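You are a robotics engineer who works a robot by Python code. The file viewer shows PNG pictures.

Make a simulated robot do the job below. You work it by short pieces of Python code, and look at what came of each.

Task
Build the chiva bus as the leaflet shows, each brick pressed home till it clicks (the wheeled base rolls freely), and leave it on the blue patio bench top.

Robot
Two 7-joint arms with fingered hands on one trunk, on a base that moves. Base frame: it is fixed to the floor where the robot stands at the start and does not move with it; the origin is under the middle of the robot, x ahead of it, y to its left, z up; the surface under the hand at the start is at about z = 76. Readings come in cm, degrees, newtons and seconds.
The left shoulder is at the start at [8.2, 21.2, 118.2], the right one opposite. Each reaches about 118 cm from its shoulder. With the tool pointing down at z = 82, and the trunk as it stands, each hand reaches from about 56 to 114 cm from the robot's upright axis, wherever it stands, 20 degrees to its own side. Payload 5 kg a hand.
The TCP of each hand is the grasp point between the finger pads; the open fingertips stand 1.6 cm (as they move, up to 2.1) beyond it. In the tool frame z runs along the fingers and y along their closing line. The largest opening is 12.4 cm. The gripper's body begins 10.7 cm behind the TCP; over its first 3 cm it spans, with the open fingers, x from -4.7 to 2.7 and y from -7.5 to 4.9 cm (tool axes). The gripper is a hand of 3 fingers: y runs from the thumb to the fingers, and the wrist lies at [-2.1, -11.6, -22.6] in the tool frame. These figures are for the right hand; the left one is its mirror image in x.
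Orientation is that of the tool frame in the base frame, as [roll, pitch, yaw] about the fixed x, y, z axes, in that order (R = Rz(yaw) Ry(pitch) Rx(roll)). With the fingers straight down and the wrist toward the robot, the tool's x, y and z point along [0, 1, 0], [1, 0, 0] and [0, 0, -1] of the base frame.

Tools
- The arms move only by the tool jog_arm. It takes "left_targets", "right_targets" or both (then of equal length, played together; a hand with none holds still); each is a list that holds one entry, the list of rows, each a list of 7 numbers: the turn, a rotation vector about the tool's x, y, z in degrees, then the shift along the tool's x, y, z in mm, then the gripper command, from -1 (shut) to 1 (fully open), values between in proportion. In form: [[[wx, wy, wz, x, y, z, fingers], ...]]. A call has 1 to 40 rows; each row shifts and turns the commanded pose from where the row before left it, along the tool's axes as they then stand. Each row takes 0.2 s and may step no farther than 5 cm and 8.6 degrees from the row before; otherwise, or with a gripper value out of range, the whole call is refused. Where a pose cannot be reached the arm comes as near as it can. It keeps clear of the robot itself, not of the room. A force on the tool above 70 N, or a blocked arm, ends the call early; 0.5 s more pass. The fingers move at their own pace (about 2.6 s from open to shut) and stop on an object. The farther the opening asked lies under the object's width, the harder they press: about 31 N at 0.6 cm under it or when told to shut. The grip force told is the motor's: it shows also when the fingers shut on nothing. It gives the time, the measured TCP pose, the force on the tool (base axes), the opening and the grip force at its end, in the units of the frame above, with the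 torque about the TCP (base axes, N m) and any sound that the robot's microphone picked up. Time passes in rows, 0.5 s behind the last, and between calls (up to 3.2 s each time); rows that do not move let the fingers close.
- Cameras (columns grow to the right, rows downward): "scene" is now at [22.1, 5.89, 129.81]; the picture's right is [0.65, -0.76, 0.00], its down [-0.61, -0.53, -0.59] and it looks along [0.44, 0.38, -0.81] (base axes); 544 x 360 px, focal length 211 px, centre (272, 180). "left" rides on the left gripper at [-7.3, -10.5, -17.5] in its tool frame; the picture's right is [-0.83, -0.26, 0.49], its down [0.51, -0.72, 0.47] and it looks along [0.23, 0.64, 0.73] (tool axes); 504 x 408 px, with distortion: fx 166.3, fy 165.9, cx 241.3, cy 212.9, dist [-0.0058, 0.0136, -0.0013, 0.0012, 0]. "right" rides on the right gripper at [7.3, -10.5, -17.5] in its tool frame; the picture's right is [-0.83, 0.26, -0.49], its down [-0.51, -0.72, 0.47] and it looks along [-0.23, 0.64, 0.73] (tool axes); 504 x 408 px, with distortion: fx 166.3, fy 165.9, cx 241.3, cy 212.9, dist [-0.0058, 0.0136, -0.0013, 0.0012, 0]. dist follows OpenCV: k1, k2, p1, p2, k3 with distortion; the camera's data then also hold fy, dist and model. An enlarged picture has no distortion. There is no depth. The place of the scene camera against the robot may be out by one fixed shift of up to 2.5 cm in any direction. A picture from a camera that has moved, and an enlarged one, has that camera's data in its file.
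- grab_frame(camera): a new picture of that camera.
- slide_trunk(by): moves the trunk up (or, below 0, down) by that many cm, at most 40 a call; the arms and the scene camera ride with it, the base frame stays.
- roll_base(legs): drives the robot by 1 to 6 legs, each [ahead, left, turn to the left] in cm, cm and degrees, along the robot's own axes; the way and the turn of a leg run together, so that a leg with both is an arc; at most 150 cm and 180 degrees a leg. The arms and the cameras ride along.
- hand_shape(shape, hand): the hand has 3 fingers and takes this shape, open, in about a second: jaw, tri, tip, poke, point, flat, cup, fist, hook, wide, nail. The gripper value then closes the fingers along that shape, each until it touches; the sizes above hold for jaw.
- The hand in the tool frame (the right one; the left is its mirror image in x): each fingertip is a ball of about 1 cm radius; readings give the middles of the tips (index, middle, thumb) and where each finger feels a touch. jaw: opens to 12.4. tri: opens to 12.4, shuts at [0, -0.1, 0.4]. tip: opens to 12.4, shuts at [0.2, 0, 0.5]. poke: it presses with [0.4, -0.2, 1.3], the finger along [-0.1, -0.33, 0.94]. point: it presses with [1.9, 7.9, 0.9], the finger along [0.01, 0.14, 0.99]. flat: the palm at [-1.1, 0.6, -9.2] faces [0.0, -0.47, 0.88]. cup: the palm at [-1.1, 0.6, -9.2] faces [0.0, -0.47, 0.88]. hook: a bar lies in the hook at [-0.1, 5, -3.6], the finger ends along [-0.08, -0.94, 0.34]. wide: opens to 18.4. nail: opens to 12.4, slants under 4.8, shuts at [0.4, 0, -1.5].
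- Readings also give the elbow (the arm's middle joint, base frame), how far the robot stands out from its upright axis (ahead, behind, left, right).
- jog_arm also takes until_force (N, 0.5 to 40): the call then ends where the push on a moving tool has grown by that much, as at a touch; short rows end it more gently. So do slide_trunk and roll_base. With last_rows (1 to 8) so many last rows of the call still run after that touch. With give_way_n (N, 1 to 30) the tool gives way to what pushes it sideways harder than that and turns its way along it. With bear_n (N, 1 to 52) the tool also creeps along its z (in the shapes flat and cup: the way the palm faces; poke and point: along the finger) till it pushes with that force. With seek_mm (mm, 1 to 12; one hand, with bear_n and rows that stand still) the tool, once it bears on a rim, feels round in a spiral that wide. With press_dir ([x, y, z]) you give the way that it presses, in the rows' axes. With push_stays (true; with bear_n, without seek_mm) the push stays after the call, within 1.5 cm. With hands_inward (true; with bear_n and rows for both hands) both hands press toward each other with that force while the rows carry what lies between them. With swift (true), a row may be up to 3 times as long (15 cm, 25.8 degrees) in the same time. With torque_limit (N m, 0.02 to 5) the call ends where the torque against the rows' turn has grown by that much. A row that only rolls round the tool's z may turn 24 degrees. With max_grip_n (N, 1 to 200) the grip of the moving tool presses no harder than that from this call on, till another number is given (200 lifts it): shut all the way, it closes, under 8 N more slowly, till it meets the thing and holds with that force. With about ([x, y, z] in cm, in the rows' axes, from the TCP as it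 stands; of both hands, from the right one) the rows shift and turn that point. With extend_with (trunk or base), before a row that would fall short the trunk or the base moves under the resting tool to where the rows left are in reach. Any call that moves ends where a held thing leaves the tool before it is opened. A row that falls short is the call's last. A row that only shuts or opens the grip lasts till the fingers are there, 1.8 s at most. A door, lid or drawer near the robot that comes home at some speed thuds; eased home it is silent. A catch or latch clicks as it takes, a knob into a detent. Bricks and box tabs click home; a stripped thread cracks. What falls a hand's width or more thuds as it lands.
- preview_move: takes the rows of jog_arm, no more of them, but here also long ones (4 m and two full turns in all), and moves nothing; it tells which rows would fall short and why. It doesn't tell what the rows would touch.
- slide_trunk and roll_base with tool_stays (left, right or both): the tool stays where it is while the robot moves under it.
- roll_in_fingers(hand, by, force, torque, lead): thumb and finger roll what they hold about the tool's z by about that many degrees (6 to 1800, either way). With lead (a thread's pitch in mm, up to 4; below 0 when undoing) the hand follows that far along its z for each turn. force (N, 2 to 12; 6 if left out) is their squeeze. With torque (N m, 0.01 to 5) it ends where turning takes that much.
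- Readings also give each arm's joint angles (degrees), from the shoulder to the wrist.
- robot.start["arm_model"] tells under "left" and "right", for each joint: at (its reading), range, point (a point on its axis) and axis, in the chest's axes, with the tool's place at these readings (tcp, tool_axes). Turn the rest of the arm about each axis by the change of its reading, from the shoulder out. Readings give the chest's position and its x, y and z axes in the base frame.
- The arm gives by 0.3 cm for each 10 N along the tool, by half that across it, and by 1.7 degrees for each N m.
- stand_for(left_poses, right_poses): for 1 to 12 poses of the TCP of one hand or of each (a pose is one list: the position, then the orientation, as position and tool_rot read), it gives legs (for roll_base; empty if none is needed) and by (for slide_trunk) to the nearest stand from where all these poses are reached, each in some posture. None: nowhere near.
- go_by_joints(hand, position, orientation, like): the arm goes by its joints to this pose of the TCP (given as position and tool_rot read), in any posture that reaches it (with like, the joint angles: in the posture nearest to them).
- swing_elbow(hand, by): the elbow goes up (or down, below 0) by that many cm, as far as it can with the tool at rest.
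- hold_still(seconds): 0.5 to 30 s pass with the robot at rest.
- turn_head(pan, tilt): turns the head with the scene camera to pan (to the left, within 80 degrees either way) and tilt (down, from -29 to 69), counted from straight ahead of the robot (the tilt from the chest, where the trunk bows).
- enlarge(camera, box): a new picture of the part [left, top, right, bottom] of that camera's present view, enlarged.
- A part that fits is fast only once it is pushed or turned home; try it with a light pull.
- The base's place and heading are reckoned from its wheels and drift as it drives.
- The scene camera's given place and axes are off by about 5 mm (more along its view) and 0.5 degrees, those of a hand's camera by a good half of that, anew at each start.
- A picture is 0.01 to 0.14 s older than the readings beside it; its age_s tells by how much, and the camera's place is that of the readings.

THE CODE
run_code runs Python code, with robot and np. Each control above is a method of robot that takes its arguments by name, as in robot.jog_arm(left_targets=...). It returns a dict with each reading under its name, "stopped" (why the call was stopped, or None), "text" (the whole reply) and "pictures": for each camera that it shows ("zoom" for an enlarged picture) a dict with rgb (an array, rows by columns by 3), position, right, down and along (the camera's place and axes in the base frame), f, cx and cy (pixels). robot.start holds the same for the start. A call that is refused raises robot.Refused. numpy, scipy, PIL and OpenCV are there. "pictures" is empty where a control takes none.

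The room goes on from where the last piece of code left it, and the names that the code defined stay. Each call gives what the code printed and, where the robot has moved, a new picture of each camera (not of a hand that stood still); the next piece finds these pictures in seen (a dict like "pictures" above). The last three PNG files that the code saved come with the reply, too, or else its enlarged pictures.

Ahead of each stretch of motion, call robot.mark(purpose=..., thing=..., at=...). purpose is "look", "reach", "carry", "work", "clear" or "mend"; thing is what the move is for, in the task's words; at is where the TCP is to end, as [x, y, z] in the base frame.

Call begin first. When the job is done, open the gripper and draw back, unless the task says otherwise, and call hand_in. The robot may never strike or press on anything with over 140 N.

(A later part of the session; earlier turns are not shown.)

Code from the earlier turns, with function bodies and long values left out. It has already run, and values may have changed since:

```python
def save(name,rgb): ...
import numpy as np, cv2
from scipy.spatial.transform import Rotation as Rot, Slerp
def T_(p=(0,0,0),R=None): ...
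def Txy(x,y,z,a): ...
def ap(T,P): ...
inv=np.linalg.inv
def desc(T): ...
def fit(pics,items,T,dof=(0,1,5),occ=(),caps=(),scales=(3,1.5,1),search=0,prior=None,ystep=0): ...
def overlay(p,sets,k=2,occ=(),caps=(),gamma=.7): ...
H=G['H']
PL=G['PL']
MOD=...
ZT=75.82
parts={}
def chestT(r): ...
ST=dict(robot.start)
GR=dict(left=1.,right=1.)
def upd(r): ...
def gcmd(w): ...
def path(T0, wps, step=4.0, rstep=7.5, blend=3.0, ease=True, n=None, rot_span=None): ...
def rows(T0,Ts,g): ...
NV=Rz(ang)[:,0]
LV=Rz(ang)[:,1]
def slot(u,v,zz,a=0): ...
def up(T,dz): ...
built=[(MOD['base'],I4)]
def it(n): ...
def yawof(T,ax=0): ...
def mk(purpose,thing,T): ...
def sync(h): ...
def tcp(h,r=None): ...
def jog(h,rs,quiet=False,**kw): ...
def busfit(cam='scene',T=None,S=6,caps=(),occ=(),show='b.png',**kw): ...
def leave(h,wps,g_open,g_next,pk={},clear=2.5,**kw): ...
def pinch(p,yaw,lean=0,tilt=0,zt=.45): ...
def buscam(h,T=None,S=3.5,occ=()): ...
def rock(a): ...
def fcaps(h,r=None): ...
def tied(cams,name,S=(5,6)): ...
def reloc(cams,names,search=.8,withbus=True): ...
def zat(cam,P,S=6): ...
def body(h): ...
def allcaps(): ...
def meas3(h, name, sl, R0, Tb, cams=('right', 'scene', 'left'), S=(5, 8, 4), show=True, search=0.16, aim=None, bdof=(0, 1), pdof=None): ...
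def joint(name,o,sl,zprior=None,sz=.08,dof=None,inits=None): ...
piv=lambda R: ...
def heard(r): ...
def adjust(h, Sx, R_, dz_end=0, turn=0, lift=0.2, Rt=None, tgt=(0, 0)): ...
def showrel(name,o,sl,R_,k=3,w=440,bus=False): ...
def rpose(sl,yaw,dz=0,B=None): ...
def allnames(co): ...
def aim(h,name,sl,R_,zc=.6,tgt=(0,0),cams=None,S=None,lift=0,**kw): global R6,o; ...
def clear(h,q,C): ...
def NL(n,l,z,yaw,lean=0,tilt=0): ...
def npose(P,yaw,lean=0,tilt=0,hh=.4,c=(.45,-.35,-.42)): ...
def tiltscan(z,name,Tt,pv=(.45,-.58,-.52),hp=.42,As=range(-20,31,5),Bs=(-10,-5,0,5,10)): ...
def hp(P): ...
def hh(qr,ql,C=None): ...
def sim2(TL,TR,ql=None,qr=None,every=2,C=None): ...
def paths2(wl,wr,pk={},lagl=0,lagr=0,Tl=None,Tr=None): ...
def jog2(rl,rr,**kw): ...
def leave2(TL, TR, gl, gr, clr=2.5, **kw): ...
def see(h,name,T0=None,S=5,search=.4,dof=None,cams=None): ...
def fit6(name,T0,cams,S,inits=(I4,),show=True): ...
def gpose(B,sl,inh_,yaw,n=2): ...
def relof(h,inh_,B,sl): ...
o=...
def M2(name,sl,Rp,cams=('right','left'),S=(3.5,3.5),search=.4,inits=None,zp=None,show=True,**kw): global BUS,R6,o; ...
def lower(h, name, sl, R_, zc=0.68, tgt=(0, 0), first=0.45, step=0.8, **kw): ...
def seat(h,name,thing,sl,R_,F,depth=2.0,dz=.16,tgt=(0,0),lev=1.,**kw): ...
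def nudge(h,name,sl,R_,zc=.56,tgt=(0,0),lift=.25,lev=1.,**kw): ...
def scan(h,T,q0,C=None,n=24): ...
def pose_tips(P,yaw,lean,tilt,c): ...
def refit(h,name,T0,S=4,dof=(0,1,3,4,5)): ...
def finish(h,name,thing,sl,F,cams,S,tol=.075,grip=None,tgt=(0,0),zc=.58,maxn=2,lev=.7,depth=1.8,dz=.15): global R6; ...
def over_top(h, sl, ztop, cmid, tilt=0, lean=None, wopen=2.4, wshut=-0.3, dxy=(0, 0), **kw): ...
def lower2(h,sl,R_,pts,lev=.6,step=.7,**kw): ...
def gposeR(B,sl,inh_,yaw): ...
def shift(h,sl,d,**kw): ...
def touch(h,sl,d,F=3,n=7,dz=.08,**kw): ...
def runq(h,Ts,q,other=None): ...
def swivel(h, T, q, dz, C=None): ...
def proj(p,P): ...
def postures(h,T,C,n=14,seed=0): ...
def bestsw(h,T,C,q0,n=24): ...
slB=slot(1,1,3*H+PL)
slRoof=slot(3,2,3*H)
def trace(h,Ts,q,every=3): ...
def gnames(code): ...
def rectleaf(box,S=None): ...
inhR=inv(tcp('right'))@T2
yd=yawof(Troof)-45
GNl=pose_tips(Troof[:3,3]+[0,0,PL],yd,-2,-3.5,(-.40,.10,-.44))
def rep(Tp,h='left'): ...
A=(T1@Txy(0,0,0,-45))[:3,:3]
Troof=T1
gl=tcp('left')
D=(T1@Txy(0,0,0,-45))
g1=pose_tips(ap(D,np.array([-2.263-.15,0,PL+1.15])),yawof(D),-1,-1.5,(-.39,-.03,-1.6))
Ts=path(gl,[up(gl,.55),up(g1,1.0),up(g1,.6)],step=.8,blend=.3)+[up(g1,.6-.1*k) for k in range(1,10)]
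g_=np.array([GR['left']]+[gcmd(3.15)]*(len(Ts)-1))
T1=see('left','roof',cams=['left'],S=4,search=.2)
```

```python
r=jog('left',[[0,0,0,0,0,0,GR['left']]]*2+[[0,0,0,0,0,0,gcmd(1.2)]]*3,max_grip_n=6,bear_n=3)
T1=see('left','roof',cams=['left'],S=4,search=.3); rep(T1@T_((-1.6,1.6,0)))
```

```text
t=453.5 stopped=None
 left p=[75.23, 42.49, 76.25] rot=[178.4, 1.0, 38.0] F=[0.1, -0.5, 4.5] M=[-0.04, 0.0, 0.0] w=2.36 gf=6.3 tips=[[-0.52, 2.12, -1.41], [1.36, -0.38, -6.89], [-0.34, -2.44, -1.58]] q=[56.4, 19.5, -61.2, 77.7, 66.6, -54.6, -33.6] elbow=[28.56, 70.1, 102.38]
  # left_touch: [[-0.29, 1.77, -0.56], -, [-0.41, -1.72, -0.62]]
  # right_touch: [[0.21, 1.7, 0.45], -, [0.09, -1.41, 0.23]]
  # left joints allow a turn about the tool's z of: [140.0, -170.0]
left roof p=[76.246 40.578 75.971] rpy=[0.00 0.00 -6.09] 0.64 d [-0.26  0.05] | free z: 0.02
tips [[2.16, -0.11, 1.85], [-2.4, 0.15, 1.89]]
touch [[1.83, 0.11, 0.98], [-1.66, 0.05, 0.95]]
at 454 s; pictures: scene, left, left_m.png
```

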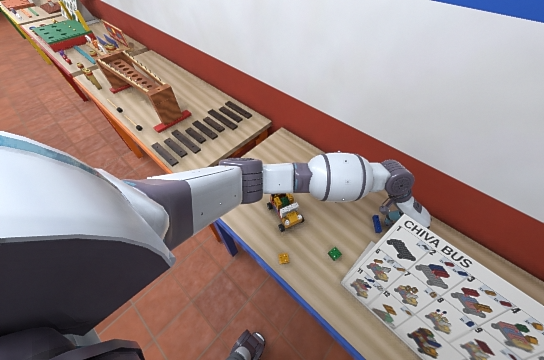

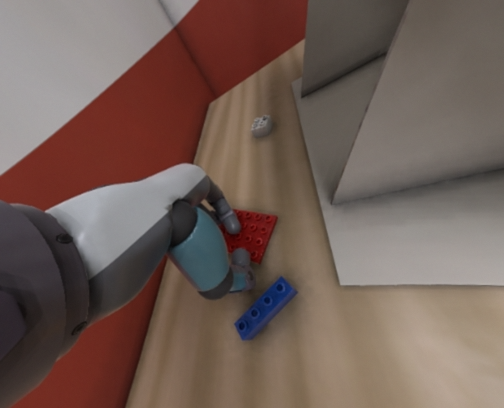

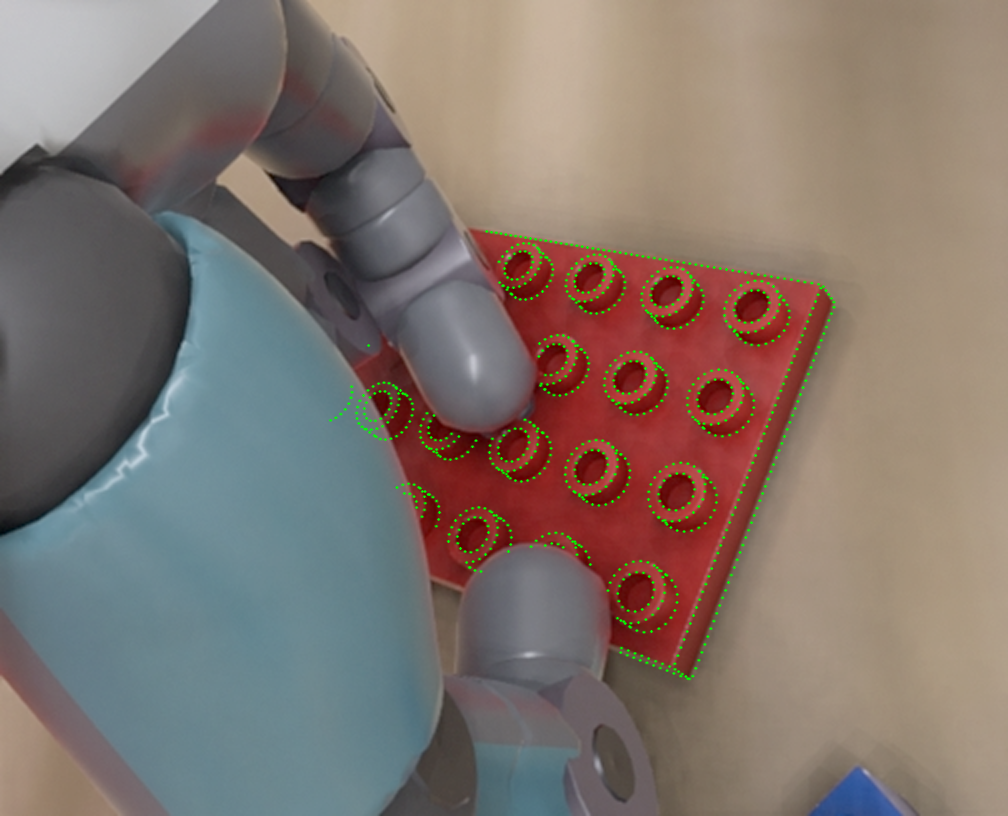

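```python
Troof=T1; parts['roof'][1]=T1; inhL=inv(tcp('left'))@T1; gl=tcp('left')
mk('carry','red roof plate',up(gl,1.6))
r=jog('left',rows(gl,[up(gl,.2),up(gl,.5),up(gl,1.0),up(gl,1.6)],GR['left']))
def inhand(h,name,T0,S=3.5,show=True):
    z=zat(h,T0[:3,3]+[0,0,.5],S); cp=allcaps(); cpp=[k for k in cp if np.linalg.norm(np.array(k[0])-z['position'])>3]
    T,s=fit([z],it(name),T0,caps=cpp,dof=(0,1,5),search=.32); T,s=fit([z],it(name),T,caps=cpp,dof=(0,1,2,3,4,5),scales=(3,2,1.3,1)); print(desc(T),round(s,2))
    if show: save(h+'_m.png',overlay(z,[(it(name),T)],caps=cpp))
    return T
Th=inhand('left','roof',tcp('left')@inhL); print('expected',desc(tcp('left')@inhL))
```

```text
t=454.7 stopped=None
 left p=[75.31, 42.53, 77.77] rot=[178.6, 0.9, 38.1] F=[-0.2, -0.4, 0.3] M=[0.0, -0.01, -0.05] w=2.3 gf=5.6 tips=[[-0.52, 2.12, -1.41], [1.31, -0.3, -7.18], [-0.34, -2.44, -1.58]] q=[56.9, 20.1, -60.9, 79.4, 66.3, -55.8, -32.1] elbow=[28.94, 70.66, 102.96]
  # left_touch: [[-0.28, 1.49, -0.48], -, [-0.4, -1.76, -0.65]]
  # right_touch: [[0.2, 1.78, 0.47], -, [0.11, -1.49, 0.29]]
  # left joints allow a turn about the tool's z of: [140.0, -170.0]
p=[76.280 40.586 77.456] rpy=[0.72 -0.00 -5.83] 0.62
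expected p=[76.297 40.550 77.477] rpy=[0.14 0.01 -6.02]
at 455 s; pictures: scene, left, left_m.png
```

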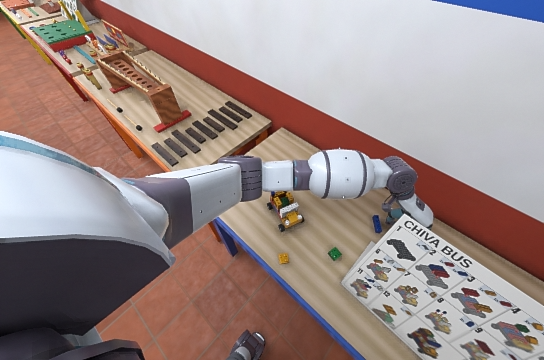

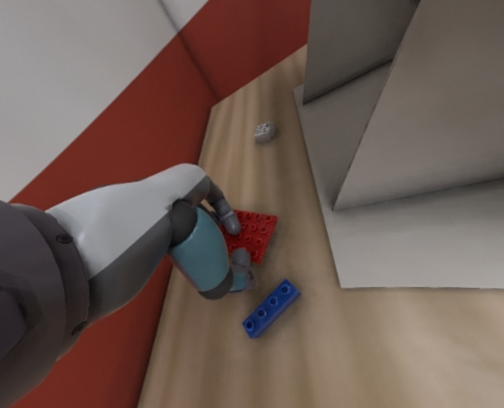

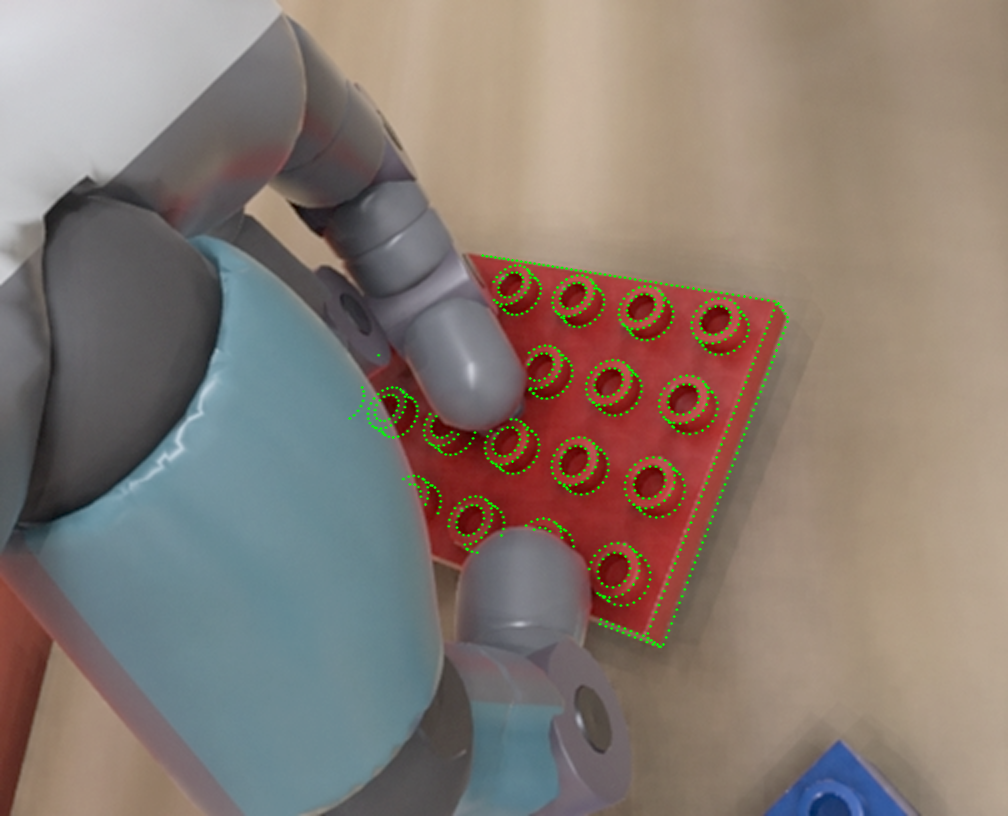

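```python
inhL=inv(tcp('left'))@Th; BUS=busfit(show=None)
GP=gpose(BUS,slRoof,inhL,-136); print(desc(GP),yawof(GP,1))
gl=tcp('left'); gr=tcp('right'); C=chestT(ST)
wl_=[up(gl,3.2),T_(LV*20-NV*3+[0,0,6])@gl@Txy(0,0,0,30),up(GP,4.5),up(GP,1.8)]
wr_=[up(gr,17),NL(56,-22,103,83,6),NL(58,-4,106,78,8),NL(60,14,105,72,8),NL(60,25,101,76,6)]
TL,TR=paths2(wl_,wr_,pk=dict(step=3.6)); print(len(TL),[round(yawof(T,1)) for T in TL])
_=sim2(TL,TR,every=3); q2=trace('right',TR,np.array(ST['right_joint angles']),4)
print(np.round([(inv(BUS)@T@inhL)[:3,3] for T in TL],1)[-12:])
```

```text
bus p=[42.045 66.997 79.174] rpy=[0.00 0.00 -91.26] [np.float64(0.62), np.float64(0.62), np.float64(0.29), np.float64(0.27)]
p=[43.917 69.772 85.307] rpy=[178.02 1.30 -47.42] -137.37885673457248
24 [-52, -52, -56, -59, -63, -66, -70, -73, -77, -80, -84, -89, -94, -99, -104, -109, -114, -119, -123, -128, -133, -137, -137, -137]
0 [75. 43. 79.] [ 60. -11.  80.] e 0.0 0.0 [(4.3, 'leaflet/cam'), (5.9, 'leaflet/hand'), (43.4, 'ua/ua')]
3 [73. 47. 82.] [ 60. -11.  90.] e 0.0 0.0 [(7.8, 'leaflet/cam'), (6.1, 'right wall/wr'), (45.2, 'ua/ua')]
6 [69. 53. 83.] [60. -7. 99.] e 0.0 0.0 [(9.3, 'back wall/wr'), (8.8, 'right wall/fa'), (46.9, 'ua/ua')]
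9 [66. 59. 84.] [ 59.   2. 103.] e 0.0 0.0 [(8.6, 'back wall/wr'), (10.5, 'leaflet/hand'), (48.1, 'ua/ua')]
12 [61. 62. 85.] [ 57.  12. 105.] e 0.0 0.0 [(9.6, 'back wall/wr'), (10.6, 'leaflet/hand'), (43.3, 'hand/hand')]
15 [55. 65. 87.] [ 54.  22. 106.] e 0.0 0.0 [(11.5, 'back wall/wr'), (10.2, 'leaflet/hand'), (35.8, 'hand/hand')]
18 [49. 67. 88.] [ 52.  32. 105.] e 0.0 0.0 [(14.0, 'back wall/wr'), (9.2, 'leaflet/hand'), (28.5, 'hand/hand')]
21 [44. 70. 89.] [ 48.  42. 102.] e 0.0 0.0 [(17.0, 'back wall/wr'), (9.0, 'leaflet/hand'), (21.0, 'hand/hand')]
23 [44. 70. 87.] [ 47.  45. 101.] e 0.0 0.0 [(17.2, 'back wall/wr'), (10.0, 'leaflet/hand'), (18.2, 'hand/hand')]
worst [(3.7, 'leaflet/cam'), (5.9, 'leaflet/hand'), (18.2, 'hand/hand')] [  65.   53.  -70.   99.  101. -101. -115.] [ 37.  23. -37. 136.  44. -95.  12.]
  0 [ 53. -32.] 80 0.0 [-13.  38.  31. 105.  81. -88. -72.] (5.9, 'leaflet/hand') [  8. -32.] 101
  4 [ 53. -32.] 94 0.0 [-13.  43.  40. 115.  88. -96. -60.] (6.3, 'right wall/wr') [  9. -35.] 104
  8 [ 56. -22.] 102 0.0 [ -6.  49.  34. 125.  93. -95. -41.] (10.4, 'leaflet/hand') [ 14. -38.] 106
  12 [58. -9.] 105 0.0 [  6.  51.  17. 136.  86. -89. -18.] (10.6, 'leaflet/hand') [ 21. -39.] 106
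  16 [59.  5.] 106 0.0 [ 25.  44.  -8. 141.  71. -91.   2.] (9.8, 'leaflet/hand') [ 32. -33.] 101
  20 [60. 18.] 103 0.0 [ 35.  29. -28. 140.  52. -96.  13.] (8.4, 'leaflet/hand') [ 39. -22.] 97
  23 [60. 25.] 101 0.0 [ 37.  23. -37. 136.  44. -95.  12.] (10.0, 'leaflet/hand') [ 41. -17.] 95
  worst (5.9, 'leaflet/hand')
[[ 6.5 18.3  5.6]
 [ 5.6 16.2  6.1]
 [ 4.7 14.1  6.6]
 [ 3.9 12.   7.2]
 [ 3.   9.9  7.7]
 [ 2.   7.9  8.2]
 [ 1.1  5.8  8.7]
 [ 0.2  3.8  9.3]
 [-0.8  1.7  9.8]
 [-1.5  0.2  9.7]
 [-1.6  0.   8.3]
 [-1.6  0.   7.6]]
at 455 s; pictures: 1553_zoom.png
```

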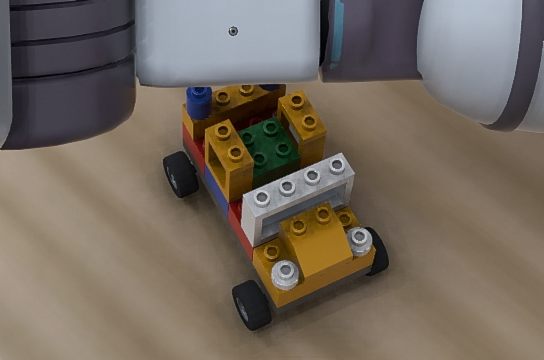

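```python
TL,TR=paths2(wl_,wr_,pk=dict(step=3.6,blend=2)); print(np.round([(T@inhL)[:3,3]-[0,0,ZT] for T in TL[:4]],1))
mk('carry','red roof plate',GP)
r=jog2(rows(gl,TL,GR['left']),rows(gr,TR,GR['right']))
C=chestT(ST); print(clear('right',ST['right_joint angles'],C),clear('left',ST['left_joint angles'],C))
Th=inhand('left','roof',tcp('left')@inhL,show=False); inhL=inv(tcp('left'))@Th
Rp=relof('left',inhL,BUS,slRoof); print(desc(Rp))
R6=M2('roof',slRoof,Rp,cams=('left','scene','right'),S=(3,7,5),search=.32)
```

```text
[[76.3 40.6  2.7]
 [76.  41.1  4.5]
 [74.8 42.8  5.1]
 [73.6 44.8  5.4]]
t=460.0 stopped=None
 left p=[43.76, 69.66, 87.06] rot=[177.5, 1.3, -47.1] F=[0.3, -0.9, 0.1] M=[-0.01, -0.01, -0.01] w=2.3 gf=6.4 tips=[[-0.52, 2.12, -1.41], [1.31, -0.3, -7.18], [-0.34, -2.44, -1.58]] q=[61.5, 52.7, -65.2, 99.2, 99.5, -102.8, -114.3] elbow=[12.67, 88.24, 115.25]
 right p=[47.39, 44.79, 100.79] rot=[179.9, -5.7, 165.9] F=[0.2, 0.2, 0.3] M=[-0.02, 0.0, 0.02] w=2.8 gf=15.7 tips=[[0.13, 2.21, 0.45], [-1.3, -0.15, -7.12], [0.09, -2.28, 0.35]] q=[37.9, 25.2, -38.7, 136.5, 44.3, -93.5, 13.9] elbow=[45.5, -2.74, 96.29]
  # left_touch: [[-0.38, 1.54, -0.47], -, [-0.4, -1.65, -0.57]]
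  # right_touch: [[0.21, 1.69, 0.52], -, [0.1, -1.55, 0.33]]
  # left joints allow a turn about the tool's z of: [80.0, -220.0]
  # right joints allow a turn about the tool's z of: [40.0, -220.0]
(9.9, 'leaflet/hand') (17.3, 'back wall/wr')
p=[41.970 68.523 86.836] rpy=[0.47 -0.16 -90.80] 0.68
p=[0.076 -0.108 1.901] rpy=[0.47 -0.16 0.46]
left rel [ 0.17 -0.08  1.9 ] yaw 0.3 sc 0.68 0.65 bus d [-0.02  0.1 ] dxy/dz [-0.83  0.3 ]
scene rel [ 0.33 -0.11  1.9 ] yaw 0.6 sc 0.66 0.57 bus d [ 0.02 -0.  ] dxy/dz [ 0.53 -0.33]
right rel [ 0.38 -0.02  1.9 ] yaw -0.1 sc 0.58 0.65 bus d [-0.25  0.12] dxy/dz [ 1.03 -0.06]
  joint p=[0.270 -0.072 1.771] rpy=[0.38 -0.28 0.67] 0.63
at 460 s; pictures: scene, right, left, left_m.png, scene_m.png, right_m.png
```

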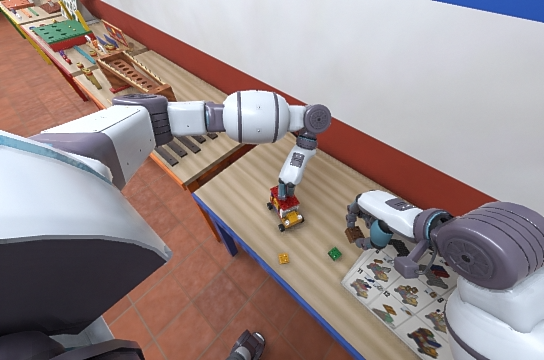

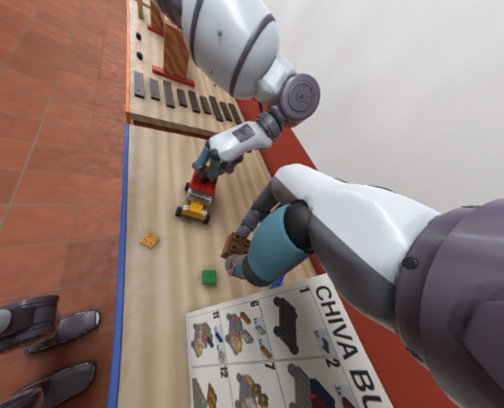

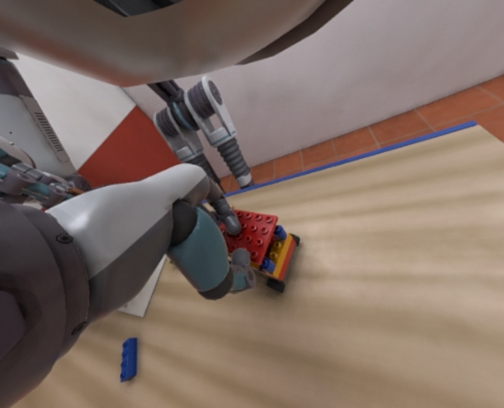

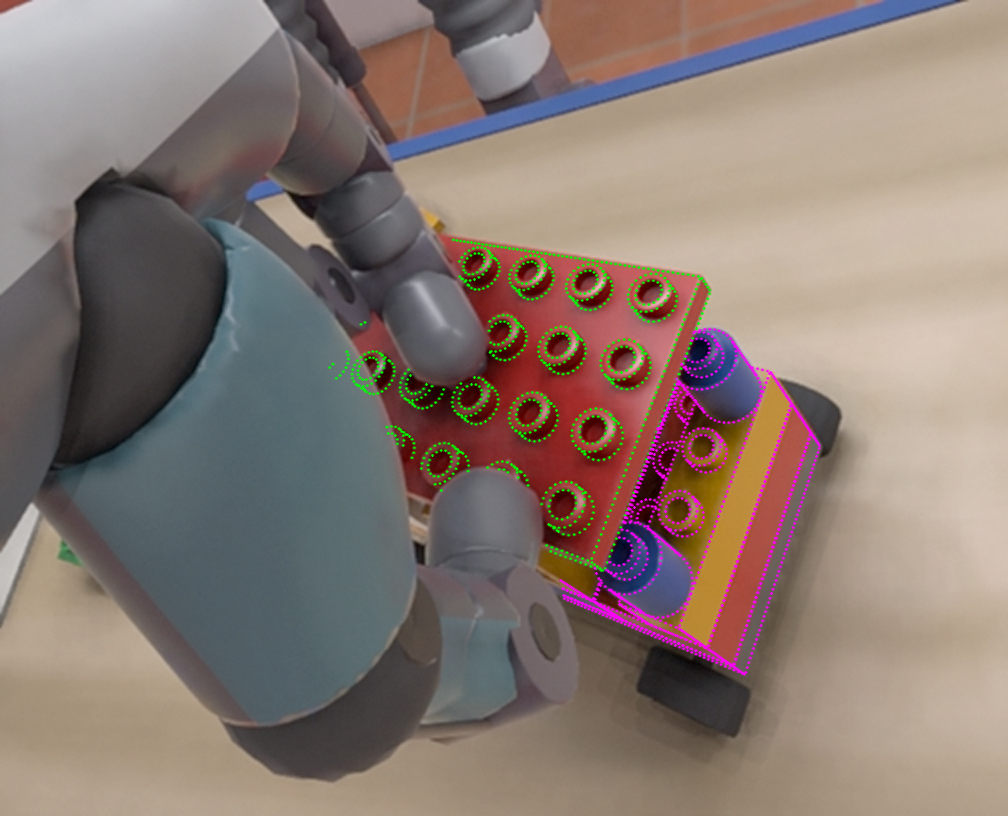

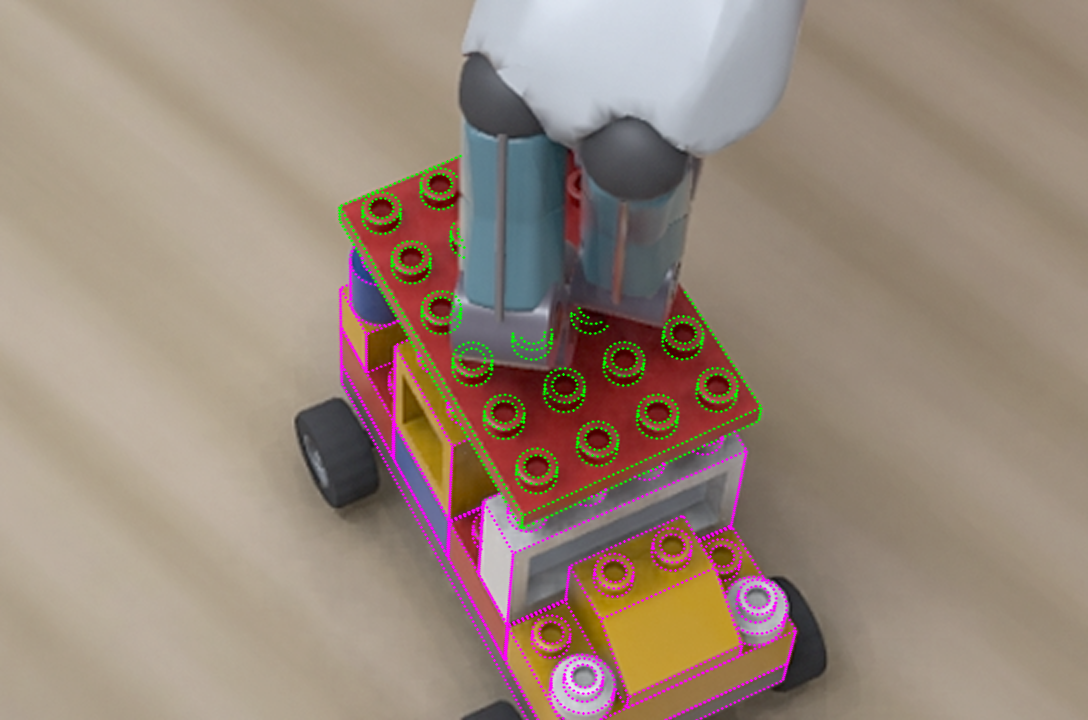

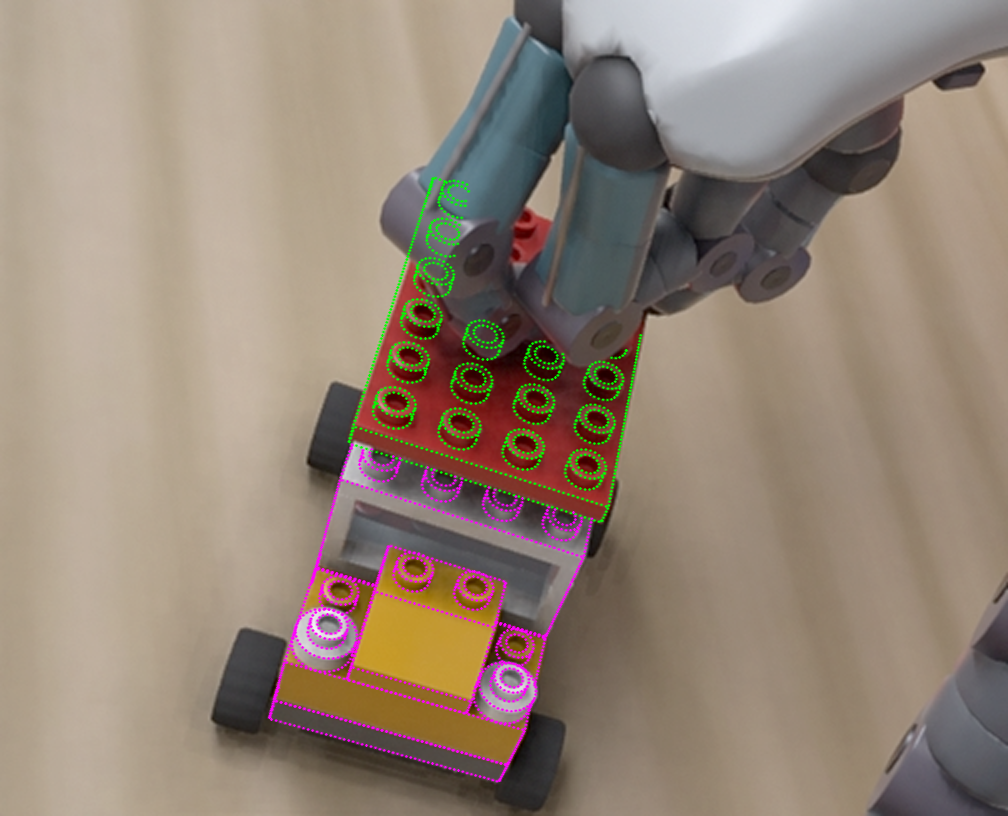

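```python
R6c=T_(R6[:3,3],Rot.from_euler('xyz',[.4,-.25,.45],degrees=True).as_matrix())
Rp=lower('left','roof',slRoof,R6c,zc=.64,step=.5)
R6=M2('roof',slRoof,Txy(0,0,.64,0),cams=('left','scene','right'),S=(3.5,8,5.5),search=.16,show=False); showrel('roof',o,slRoof,R6,k=1,bus=False)
```

```text
t=460.9 stopped=None
 left p=[43.86, 69.97, 85.84] rot=[177.8, 1.8, -47.6] F=[0.6, 0.9, -0.4] M=[0.0, 0.0, 0.01] w=2.3 gf=5.6 tips=[[-0.52, 2.12, -1.41], [1.31, -0.3, -7.18], [-0.34, -2.44, -1.58]] q=[61.2, 52.0, -65.7, 98.0, 98.3, -102.8, -115.1] elbow=[12.91, 87.9, 114.57]
  # left_touch: [[-0.31, 1.45, -0.5], -, [-0.41, -1.69, -0.63]]
  # right_touch: [[0.17, 1.68, 0.5], -, [0.06, -1.47, 0.34]]
  # left joints allow a turn about the tool's z of: [80.0, -220.0]
  by arm p=[-0.091 -0.058 0.505] rpy=[0.06 0.35 -0.11]
left rel [0.01 0.02 0.64] yaw 0.1 sc 0.68 0.62 bus d [-0.1   0.17] dxy/dz [-0.81  0.31]
scene rel [0.04 0.03 0.64] yaw 0.1 sc 0.66 0.55 bus d [ 0.03 -0.09] dxy/dz [ 0.52 -0.33]
right rel [0.07 0.05 0.64] yaw -0.2 sc 0.59 0.7 bus d [-0.2   0.01] dxy/dz [ 1.   -0.06]
  joint p=[0.018 0.031 0.603] rpy=[-0.11 0.25 0.15] 0.647
at 461 s; pictures: scene, left, a.png
```

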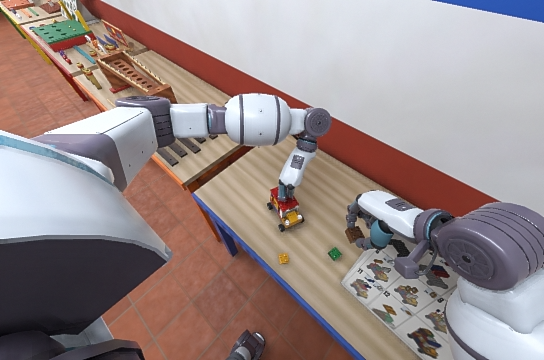

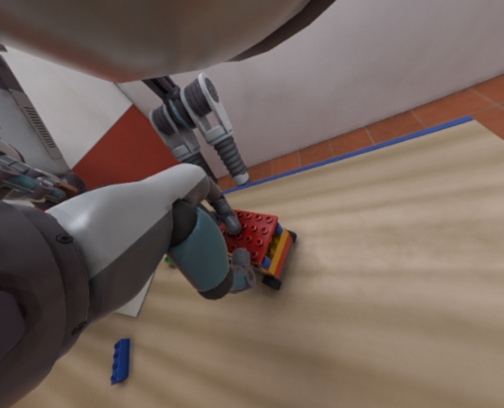

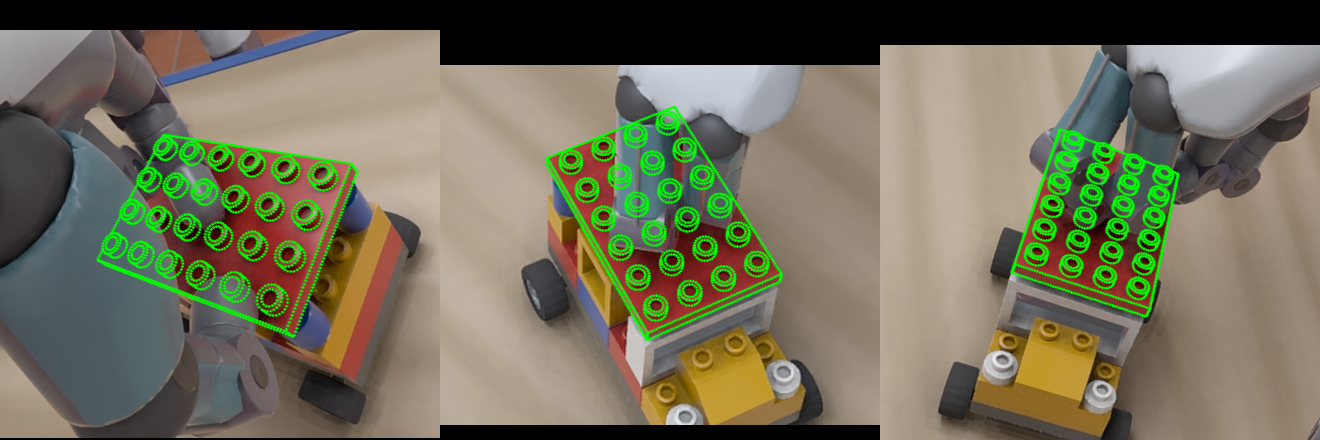

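```python
mk('work','red roof plate',up(tcp('left'),-.3))
dd=touch('left',slRoof,(-.015,-.02,-.08),F=4,n=7,dz=.07)
R6=M2('roof',slRoof,Txy(0,0,.4,0),cams=('left','scene','right'),S=(3.5,8,5.5),search=.16,show=False)
```

```text
t=463.1 stopped=stopped in row 8 (left hand): the force on the tool changed by as much as was asked; the commanded pose now lies on the row's line, as far along as the tool got
 left p=[43.88, 69.84, 85.7] rot=[177.9, 1.8, -47.6] F=[-0.5, 0.2, 0.3] M=[-0.01, 0.0, 0.01] w=2.3 gf=5.9 tips=[[-0.52, 2.12, -1.41], [1.31, -0.3, -7.18], [-0.34, -2.44, -1.58]] q=[61.0, 51.9, -65.7, 97.8, 98.0, -102.7, -115.3] elbow=[12.9, 87.74, 114.65]
  # left_touch: [[-0.26, 1.55, -0.4], -, [-0.39, -1.76, -0.61]]
  # right_touch: [[0.21, 1.57, 0.42], -, [0.17, -1.48, 0.24]]
  # left joints allow a turn about the tool's z of: [80.0, -220.0]
  # stopped in row 8 (left hand): the force on the tool changed by as much as was asked; the commanded pose now lies on the row's line, as far along as the tool got
[]
  moved [ 0.12  0.09 -0.34]
left rel [-0.07  0.04  0.4 ] yaw 0.1 sc 0.68 0.67 bus d [ 0.09 -0.14] dxy/dz [-0.81  0.31]
scene rel [ 0.03 -0.01  0.4 ] yaw -0.1 sc 0.66 0.53 bus d [ 0.14 -0.3 ] dxy/dz [ 0.52 -0.33]
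right rel [0.06 0.03 0.4 ] yaw -0.4 sc 0.58 0.71 bus d [-0.09 -0.2 ] dxy/dz [ 0.99 -0.05]
  joint p=[0.001 0.008 0.305] rpy=[-0.23 -0.31 -0.05] 0.648
at 463 s; pictures: scene, left, 1578_zoom.png, 1580_zoom.png, 1582_zoom.png
```

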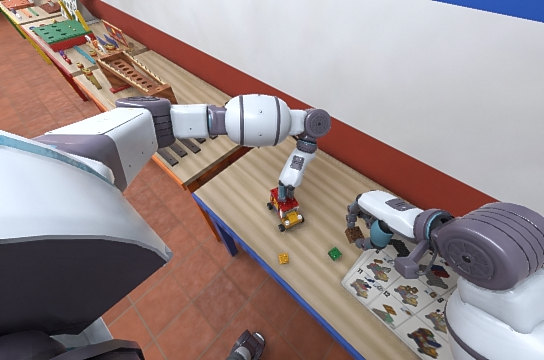

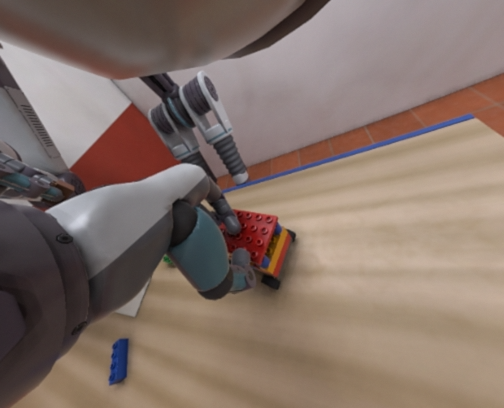

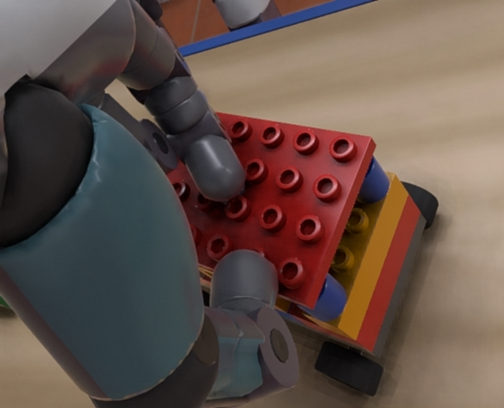

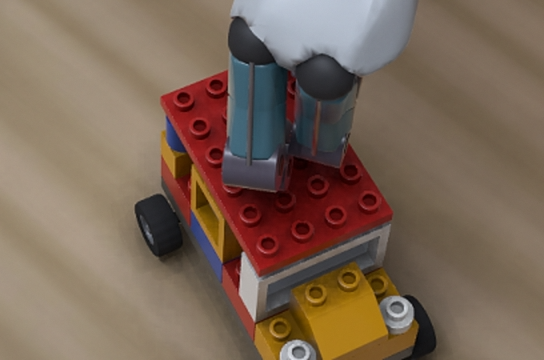

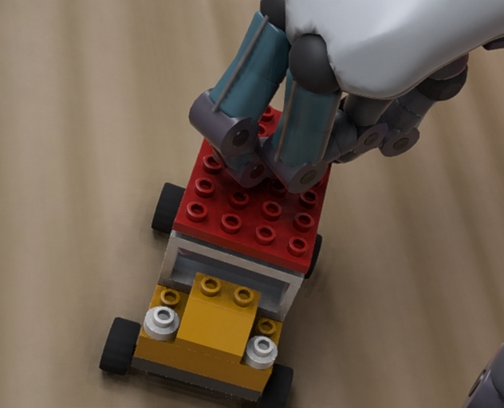

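```python
gl=tcp('left'); Pp=(BUS@slot(3.5,2,3*H))[:3,3]; yb=yawof(BUS)
Gpr=pose_tips(Pp+[0,0,2.95],yb,0,0,(-.19,-.1,.43))
gm_=pose_tips(Pp+[0,.5,3.9],yb-22,0,0,(-.19,-.1,.43)); print(desc(gm_))
mk('work','red roof plate',up(Gpr,-1.3))
r=leave('left',[up(gl,1.5),gm_],gcmd(2.8),gcmd(4),pk=dict(step=1.2,blend=.6),clear=1.0)
r=upd(robot.hand_shape(shape='tip',hand='left')); GR['left']=1; sync('left')
gl=tcp('left'); Ts=path(gl,[up(Gpr,.6),Gpr],n=12)
r=jog('left',rows(gl,Ts,gcmd(-.3))+[[0,0,0,0,0,0,gcmd(-.3)]],max_grip_n=20)
R6=M2('roof',slRoof,Txy(0,0,.35,0),cams=('left','scene','right'),S=(3.5,8,5.5),search=.16,show=False)
g0=tcp('left'); ft=np.array(ST['left_fingertips']); print(np.round([ap(inv(BUS@slot(3.5,2,3*H))@g0,f) for f in (ft[0],ft[2])],2))
```

```text
p=[42.172 68.271 89.264] rpy=[180.00 0.00 -23.44]
t=465.3 stopped=None
 left p=[42.17, 68.44, 89.33] rot=[179.8, -0.1, -23.7] F=[1.3, -0.7, 0.3] M=[0.01, -0.01, -0.02] w=3.97 gf=0.0 tips=[[-0.35, 3.02, -1.39], [1.23, -0.5, -5.82], [-0.27, -3.13, -1.56]] q=[56.3, 60.0, -59.3, 107.2, 102.8, -88.6, -96.0] elbow=[6.34, 89.82, 116.85]
  # right_touch: [[0.25, 1.55, 0.49], -, [0.09, -1.52, 0.37]]
  # left joints allow a turn about the tool's z of: [110.0, -190.0]
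t=469.8 stopped=None
 left p=[42.39, 67.64, 88.33] rot=[-179.9, -0.2, -1.1] F=[0.1, -0.1, -0.7] M=[0.02, 0.0, 0.01] w=3.09 gf=0.0 tips=[[-0.18, 2.19, 0.52], [1.23, -0.5, -5.82], [0.0, -2.82, 0.37]] q=[52.0, 64.5, -57.7, 110.6, 102.2, -73.0, -79.8] elbow=[2.31, 90.49, 117.92]
  # right_touch: [[0.22, 1.63, 0.48], -, [0.14, -1.43, 0.38]]
  # left joints allow a turn about the tool's z of: [130.0, -170.0]
left rel [-0.02 -0.02  0.35] yaw -0.1 sc 0.61 0.63 bus d [ 0.03 -0.14] dxy/dz [-0.49 -0.35]
scene rel [0.01 0.01 0.35] yaw -0.1 sc 0.66 0.53 bus d [ 0.04 -0.31] dxy/dz [ 0.52 -0.33]
right rel [0.01 0.03 0.35] yaw -0.3 sc 0.64 0.72 bus d [-0.2  -0.21] dxy/dz [ 0.99 -0.06]
  joint p=[-0.000 0.001 0.305] rpy=[-0.50 -0.35 -0.11] 0.639
[[ 2.3   0.19  2.78]
 [-2.71  0.35  2.94]]
at 471 s; pictures: scene, left, 1591_zoom.png, 1593_zoom.png, 1595_zoom.png
```

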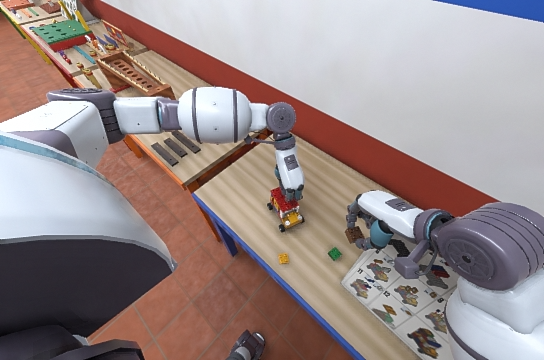

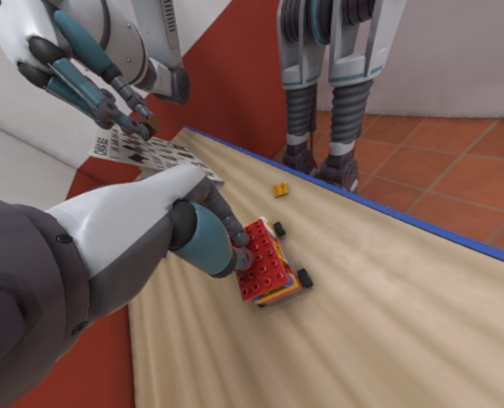

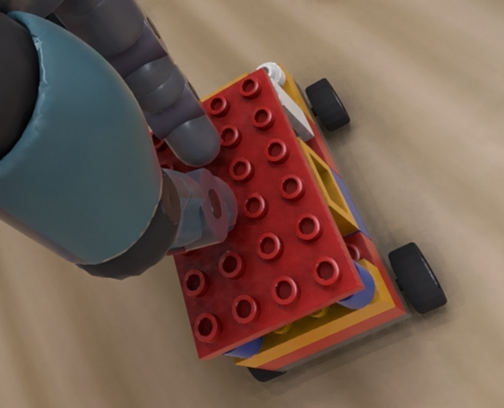

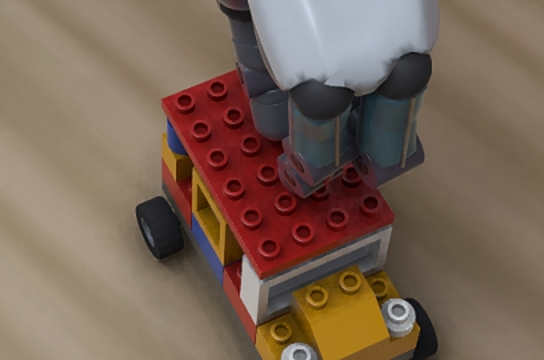

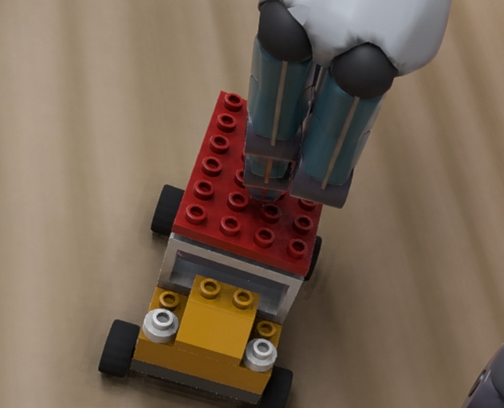

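```python
Sx=BUS@slRoof; g0=tcp('left'); g1=T_(Sx[:3,:3]@np.array([.1,-.26,-.25]))@g0
Ts=[g1]+[up(g1,-.16*k) for k in range(1,18)]
r=jog('left',rows(g0,Ts,GR['left']),until_force=38); print(heard(r))
R6=M2('roof',slRoof,Txy(0,0,.1,0),cams=('left','scene','right'),S=(3.5,8,5.5),search=.16,show=False)
```

```text
t=474.6 stopped=stopped in row 17 (left hand): the force on the tool changed by as much as was asked; the commanded pose now lies on the row's line, as far along as the tool got
 left p=[42.23, 67.58, 87.28] rot=[179.8, 0.1, -1.3] F=[-0.6, -0.4, 0.1] M=[-0.02, -0.01, -0.04] w=0.0 gf=20.0 tips=[[-0.59, 0.46, 0.55], [1.23, -0.48, -6.21], [0.38, -0.81, 0.29]] q=[51.1, 64.2, -57.5, 110.0, 102.0, -72.7, -80.5] elbow=[2.53, 90.51, 117.53]
  # right_touch: [[0.14, 1.67, 0.44], -, [0.14, -1.5, 0.45]]
  # left joints allow a turn about the tool's z of: [130.0, -170.0]
  # heard: click
  # stopped in row 17 (left hand): the force on the tool changed by as much as was asked; the commanded pose now lies on the row's line, as far along as the tool got
['heard: click']
left rel [-0.05 -0.04  0.1 ] yaw -0.2 sc 0.69 0.62 bus d [-0.08 -0.13] dxy/dz [-0.5  -0.37]
scene rel [ 0.06 -0.03  0.1 ] yaw -0.1 sc 0.68 0.56 bus d [-0.   -0.26] dxy/dz [ 0.52 -0.32]
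right rel [0.1 0.  0.1] yaw -0.2 sc 0.65 0.73 bus d [-0.09 -0.14] dxy/dz [ 0.98 -0.06]
  joint p=[-0.003 0.005 -0.021] rpy=[0.09 0.11 -0.08] 0.676
at 475 s; pictures: scene, left, 1600_zoom.png, 1602_zoom.png, 1604_zoom.png
```

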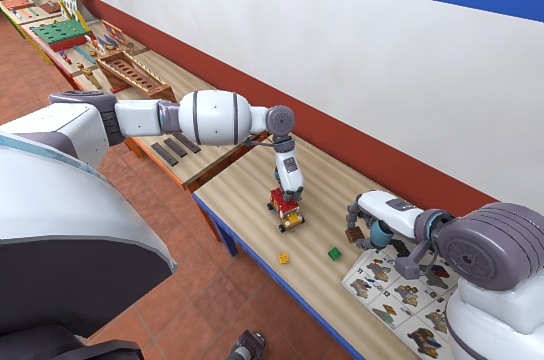

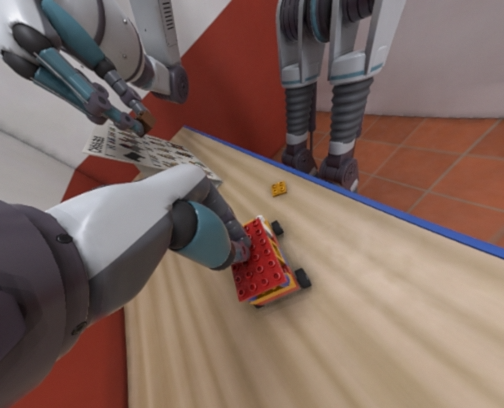

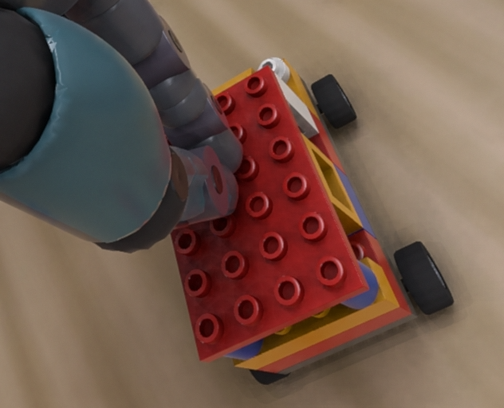

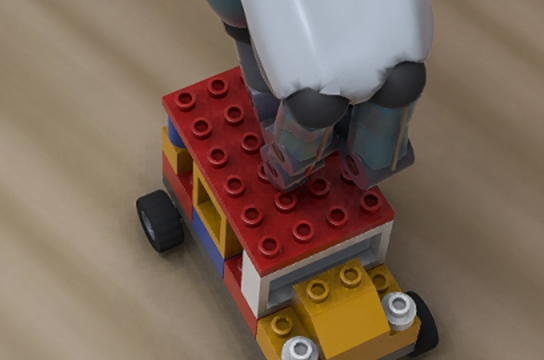

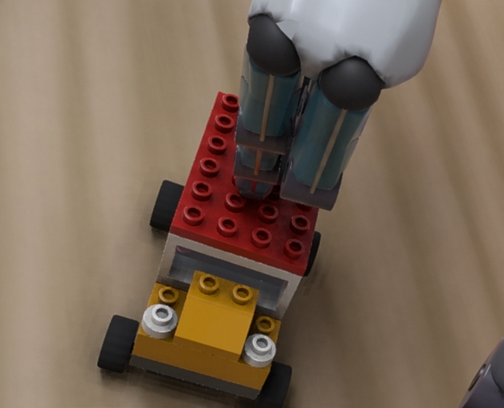

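```python
built.append((MOD[parts['roof'][0]],slRoof))
C=chestT(ST); gl=tcp('left'); gr=tcp('right')
Th=inhand('right','brown',gr@inhR,S=5,show=False); print('in hand',desc(inv(gr)@Th),'|',desc(inhR))
GPb=gpose(BUS,slB,inhR,yawof(BUS)+180,4); print(desc(GPb),yawof(GPb,1))
lw=pinch(np.array([49,82,89.]),-80,0,0)
TL,TR=paths2([up(gl,3),lw],[up(GPb,7),up(GPb,1.8)],pk=dict(step=3),lagr=2); print(len(TL))
_=sim2(TL,TR,every=3)
```

```text
p=[47.182 44.771 98.579] rpy=[-1.38 -1.87 166.67] 0.66
in hand p=[-0.203 0.036 2.253] rpy=[178.69 -3.86 -0.66] | p=[-0.071 -0.021 2.149] rpy=[179.86 -4.09 -1.65]
p=[40.562 71.738 87.723] rpy=[-179.74 -4.09 177.00] 87.01510554892488
15
0 [42. 68. 88.] [ 47.  45. 101.] e 0.0 0.0 [(20.5, 'bench/hand'), (10.0, 'leaflet/hand'), (15.9, 'hand/hand')]
3 [43. 69. 90.] [ 46.  49. 100.] e 0.0 0.0 [(22.7, 'bench/hand'), (10.0, 'bench/el'), (12.0, 'hand/hand')]
6 [45. 73. 90.] [44. 57. 98.] e 0.0 0.0 [(22.3, 'back wall/wr'), (9.5, 'bench/el'), (6.8, 'hand/hand')]
9 [47. 77. 90.] [42. 66. 96.] e 0.0 0.0 [(20.0, 'back wall/wr'), (8.1, 'leaflet/fa'), (3.4, 'hand/hand')]
12 [48. 81. 90.] [41. 72. 92.] e 0.0 0.0 [(17.7, 'back wall/wr'), (7.6, 'leaflet/fa'), (3.9, 'hand/hand')]
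14 [49. 82. 89.] [41. 72. 90.] e 0.0 0.0 [(16.9, 'back wall/wr'), (6.9, 'leaflet/fa'), (4.7, 'hand/hand')]
worst [(16.9, 'back wall/wr'), (6.9, 'leaflet/fa'), (3.3, 'hand/hand')] [ 57.  62. -54.  90. 107. -79. -86.] [ 45.   0. -59. 102.  31. -79.   6.]
at 475 s; pictures: 1607_zoom.png
```

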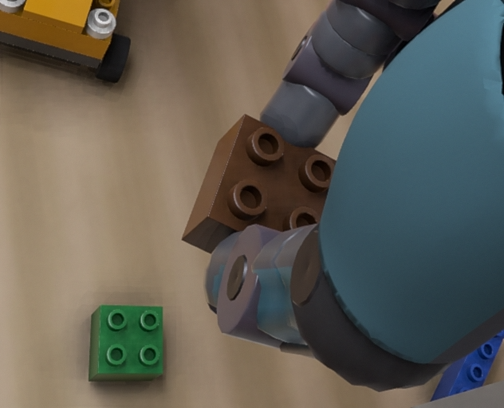

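```python
lw=pinch(np.array([50,85,89.]),-80,-3,0)
TL,TR=paths2([up(gl,3),lw],[up(GPb,7),up(GPb,1.8)],pk=dict(step=3),lagr=3)
TL=list(path(gl,[up(gl,3),lw],n=len(TR)-4)); TL+=[TL[-1]]*4
_=sim2(TL,TR,every=20)
gL=np.array([GR['left']]*2+[gcmd(4.7)]*(len(TL)-2))
mk('carry','brown brick',GPb)
r=jog2(rows(gl,TL,gL),rows(gr,TR,GR['right']))
C=chestT(ST); print(clear('right',ST['right_joint angles'],C),hh(ST['right_joint angles'],ST['left_joint angles']))
BUS=buscam('right'); Rp=relof('right',inhR,BUS,slB); Rp=Rp@Txy(0,0,0,-90*round(yawof(Rp)/90)); print(desc(Rp))
R6=M2('brown',slB,Rp,cams=('right','left'),S=(3.5,5),search=.32)
```

```text
0 [42. 68. 88.] [ 47.  45. 101.] e 0.0 0.0 [(20.8, 'bench/hand'), (10.0, 'leaflet/hand'), (15.8, 'hand/hand')]
15 [50. 85. 89.] [41. 72. 90.] e 0.0 0.0 [(13.9, 'back wall/wr'), (6.9, 'leaflet/fa'), (7.8, 'hand/hand')]
worst [(13.9, 'back wall/wr'), (6.9, 'leaflet/fa'), (7.8, 'hand/hand')] [ 60.  59. -55.  83. 107. -84. -88.] [ 45.   0. -59. 102.  31. -79.   6.]
t=478.4 stopped=None
 left p=[49.75, 84.99, 89.28] rot=[-180.0, 3.0, 9.8] F=[0.1, 0.2, 0.3] M=[0.03, 0.03, 0.02] w=4.42 gf=0.1 tips=[[-0.03, 3.32, 0.58], [1.32, -0.55, -5.75], [-0.01, -3.48, 0.42]] q=[59.3, 59.3, -54.4, 82.8, 106.9, -83.9, -87.9] elbow=[7.7, 90.26, 117.77]
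 right p=[40.75, 71.65, 89.66] rot=[-179.8, -4.3, 176.9] F=[0.0, -0.8, 0.3] M=[0.0, -0.01, 0.02] w=2.68 gf=16.0 tips=[[0.13, 2.21, 0.45], [-1.3, -0.15, -7.12], [0.12, -2.2, 0.41]] q=[47.0, 1.8, -61.2, 102.6, 32.4, -77.8, 8.2] elbow=[44.7, 18.75, 96.39]
  # right_touch: [[0.18, 1.63, 0.5], -, [0.07, -1.45, 0.42]]
  # left joints allow a turn about the tool's z of: [100.0, -230.0]
  # right joints allow a turn about the tool's z of: [90.0, -190.0]
(6.4, 'leaflet/fa') (7.6, 'hand/hand')
bus right p=[41.893 66.776 79.174] rpy=[0.00 0.00 -91.52] 0.62
p=[0.021 0.173 1.880] rpy=[-0.16 -0.05 0.14]
right rel [0.07 0.12 1.88] yaw -0.7 sc 0.66 0.41 bus d [-0.    0.01] dxy/dz [ 0.52 -0.3 ]
left rel [0.06 0.08 1.88] yaw -2.9 sc 0.64 0.59 bus d [0.08 0.25] dxy/dz [-1.18  0.02]
  joint p=[0.122 0.133 1.904] rpy=[0.35 -1.24 -1.10] 0.669
at 478 s; pictures: scene, right, left, right_m.png, left_m.png
```

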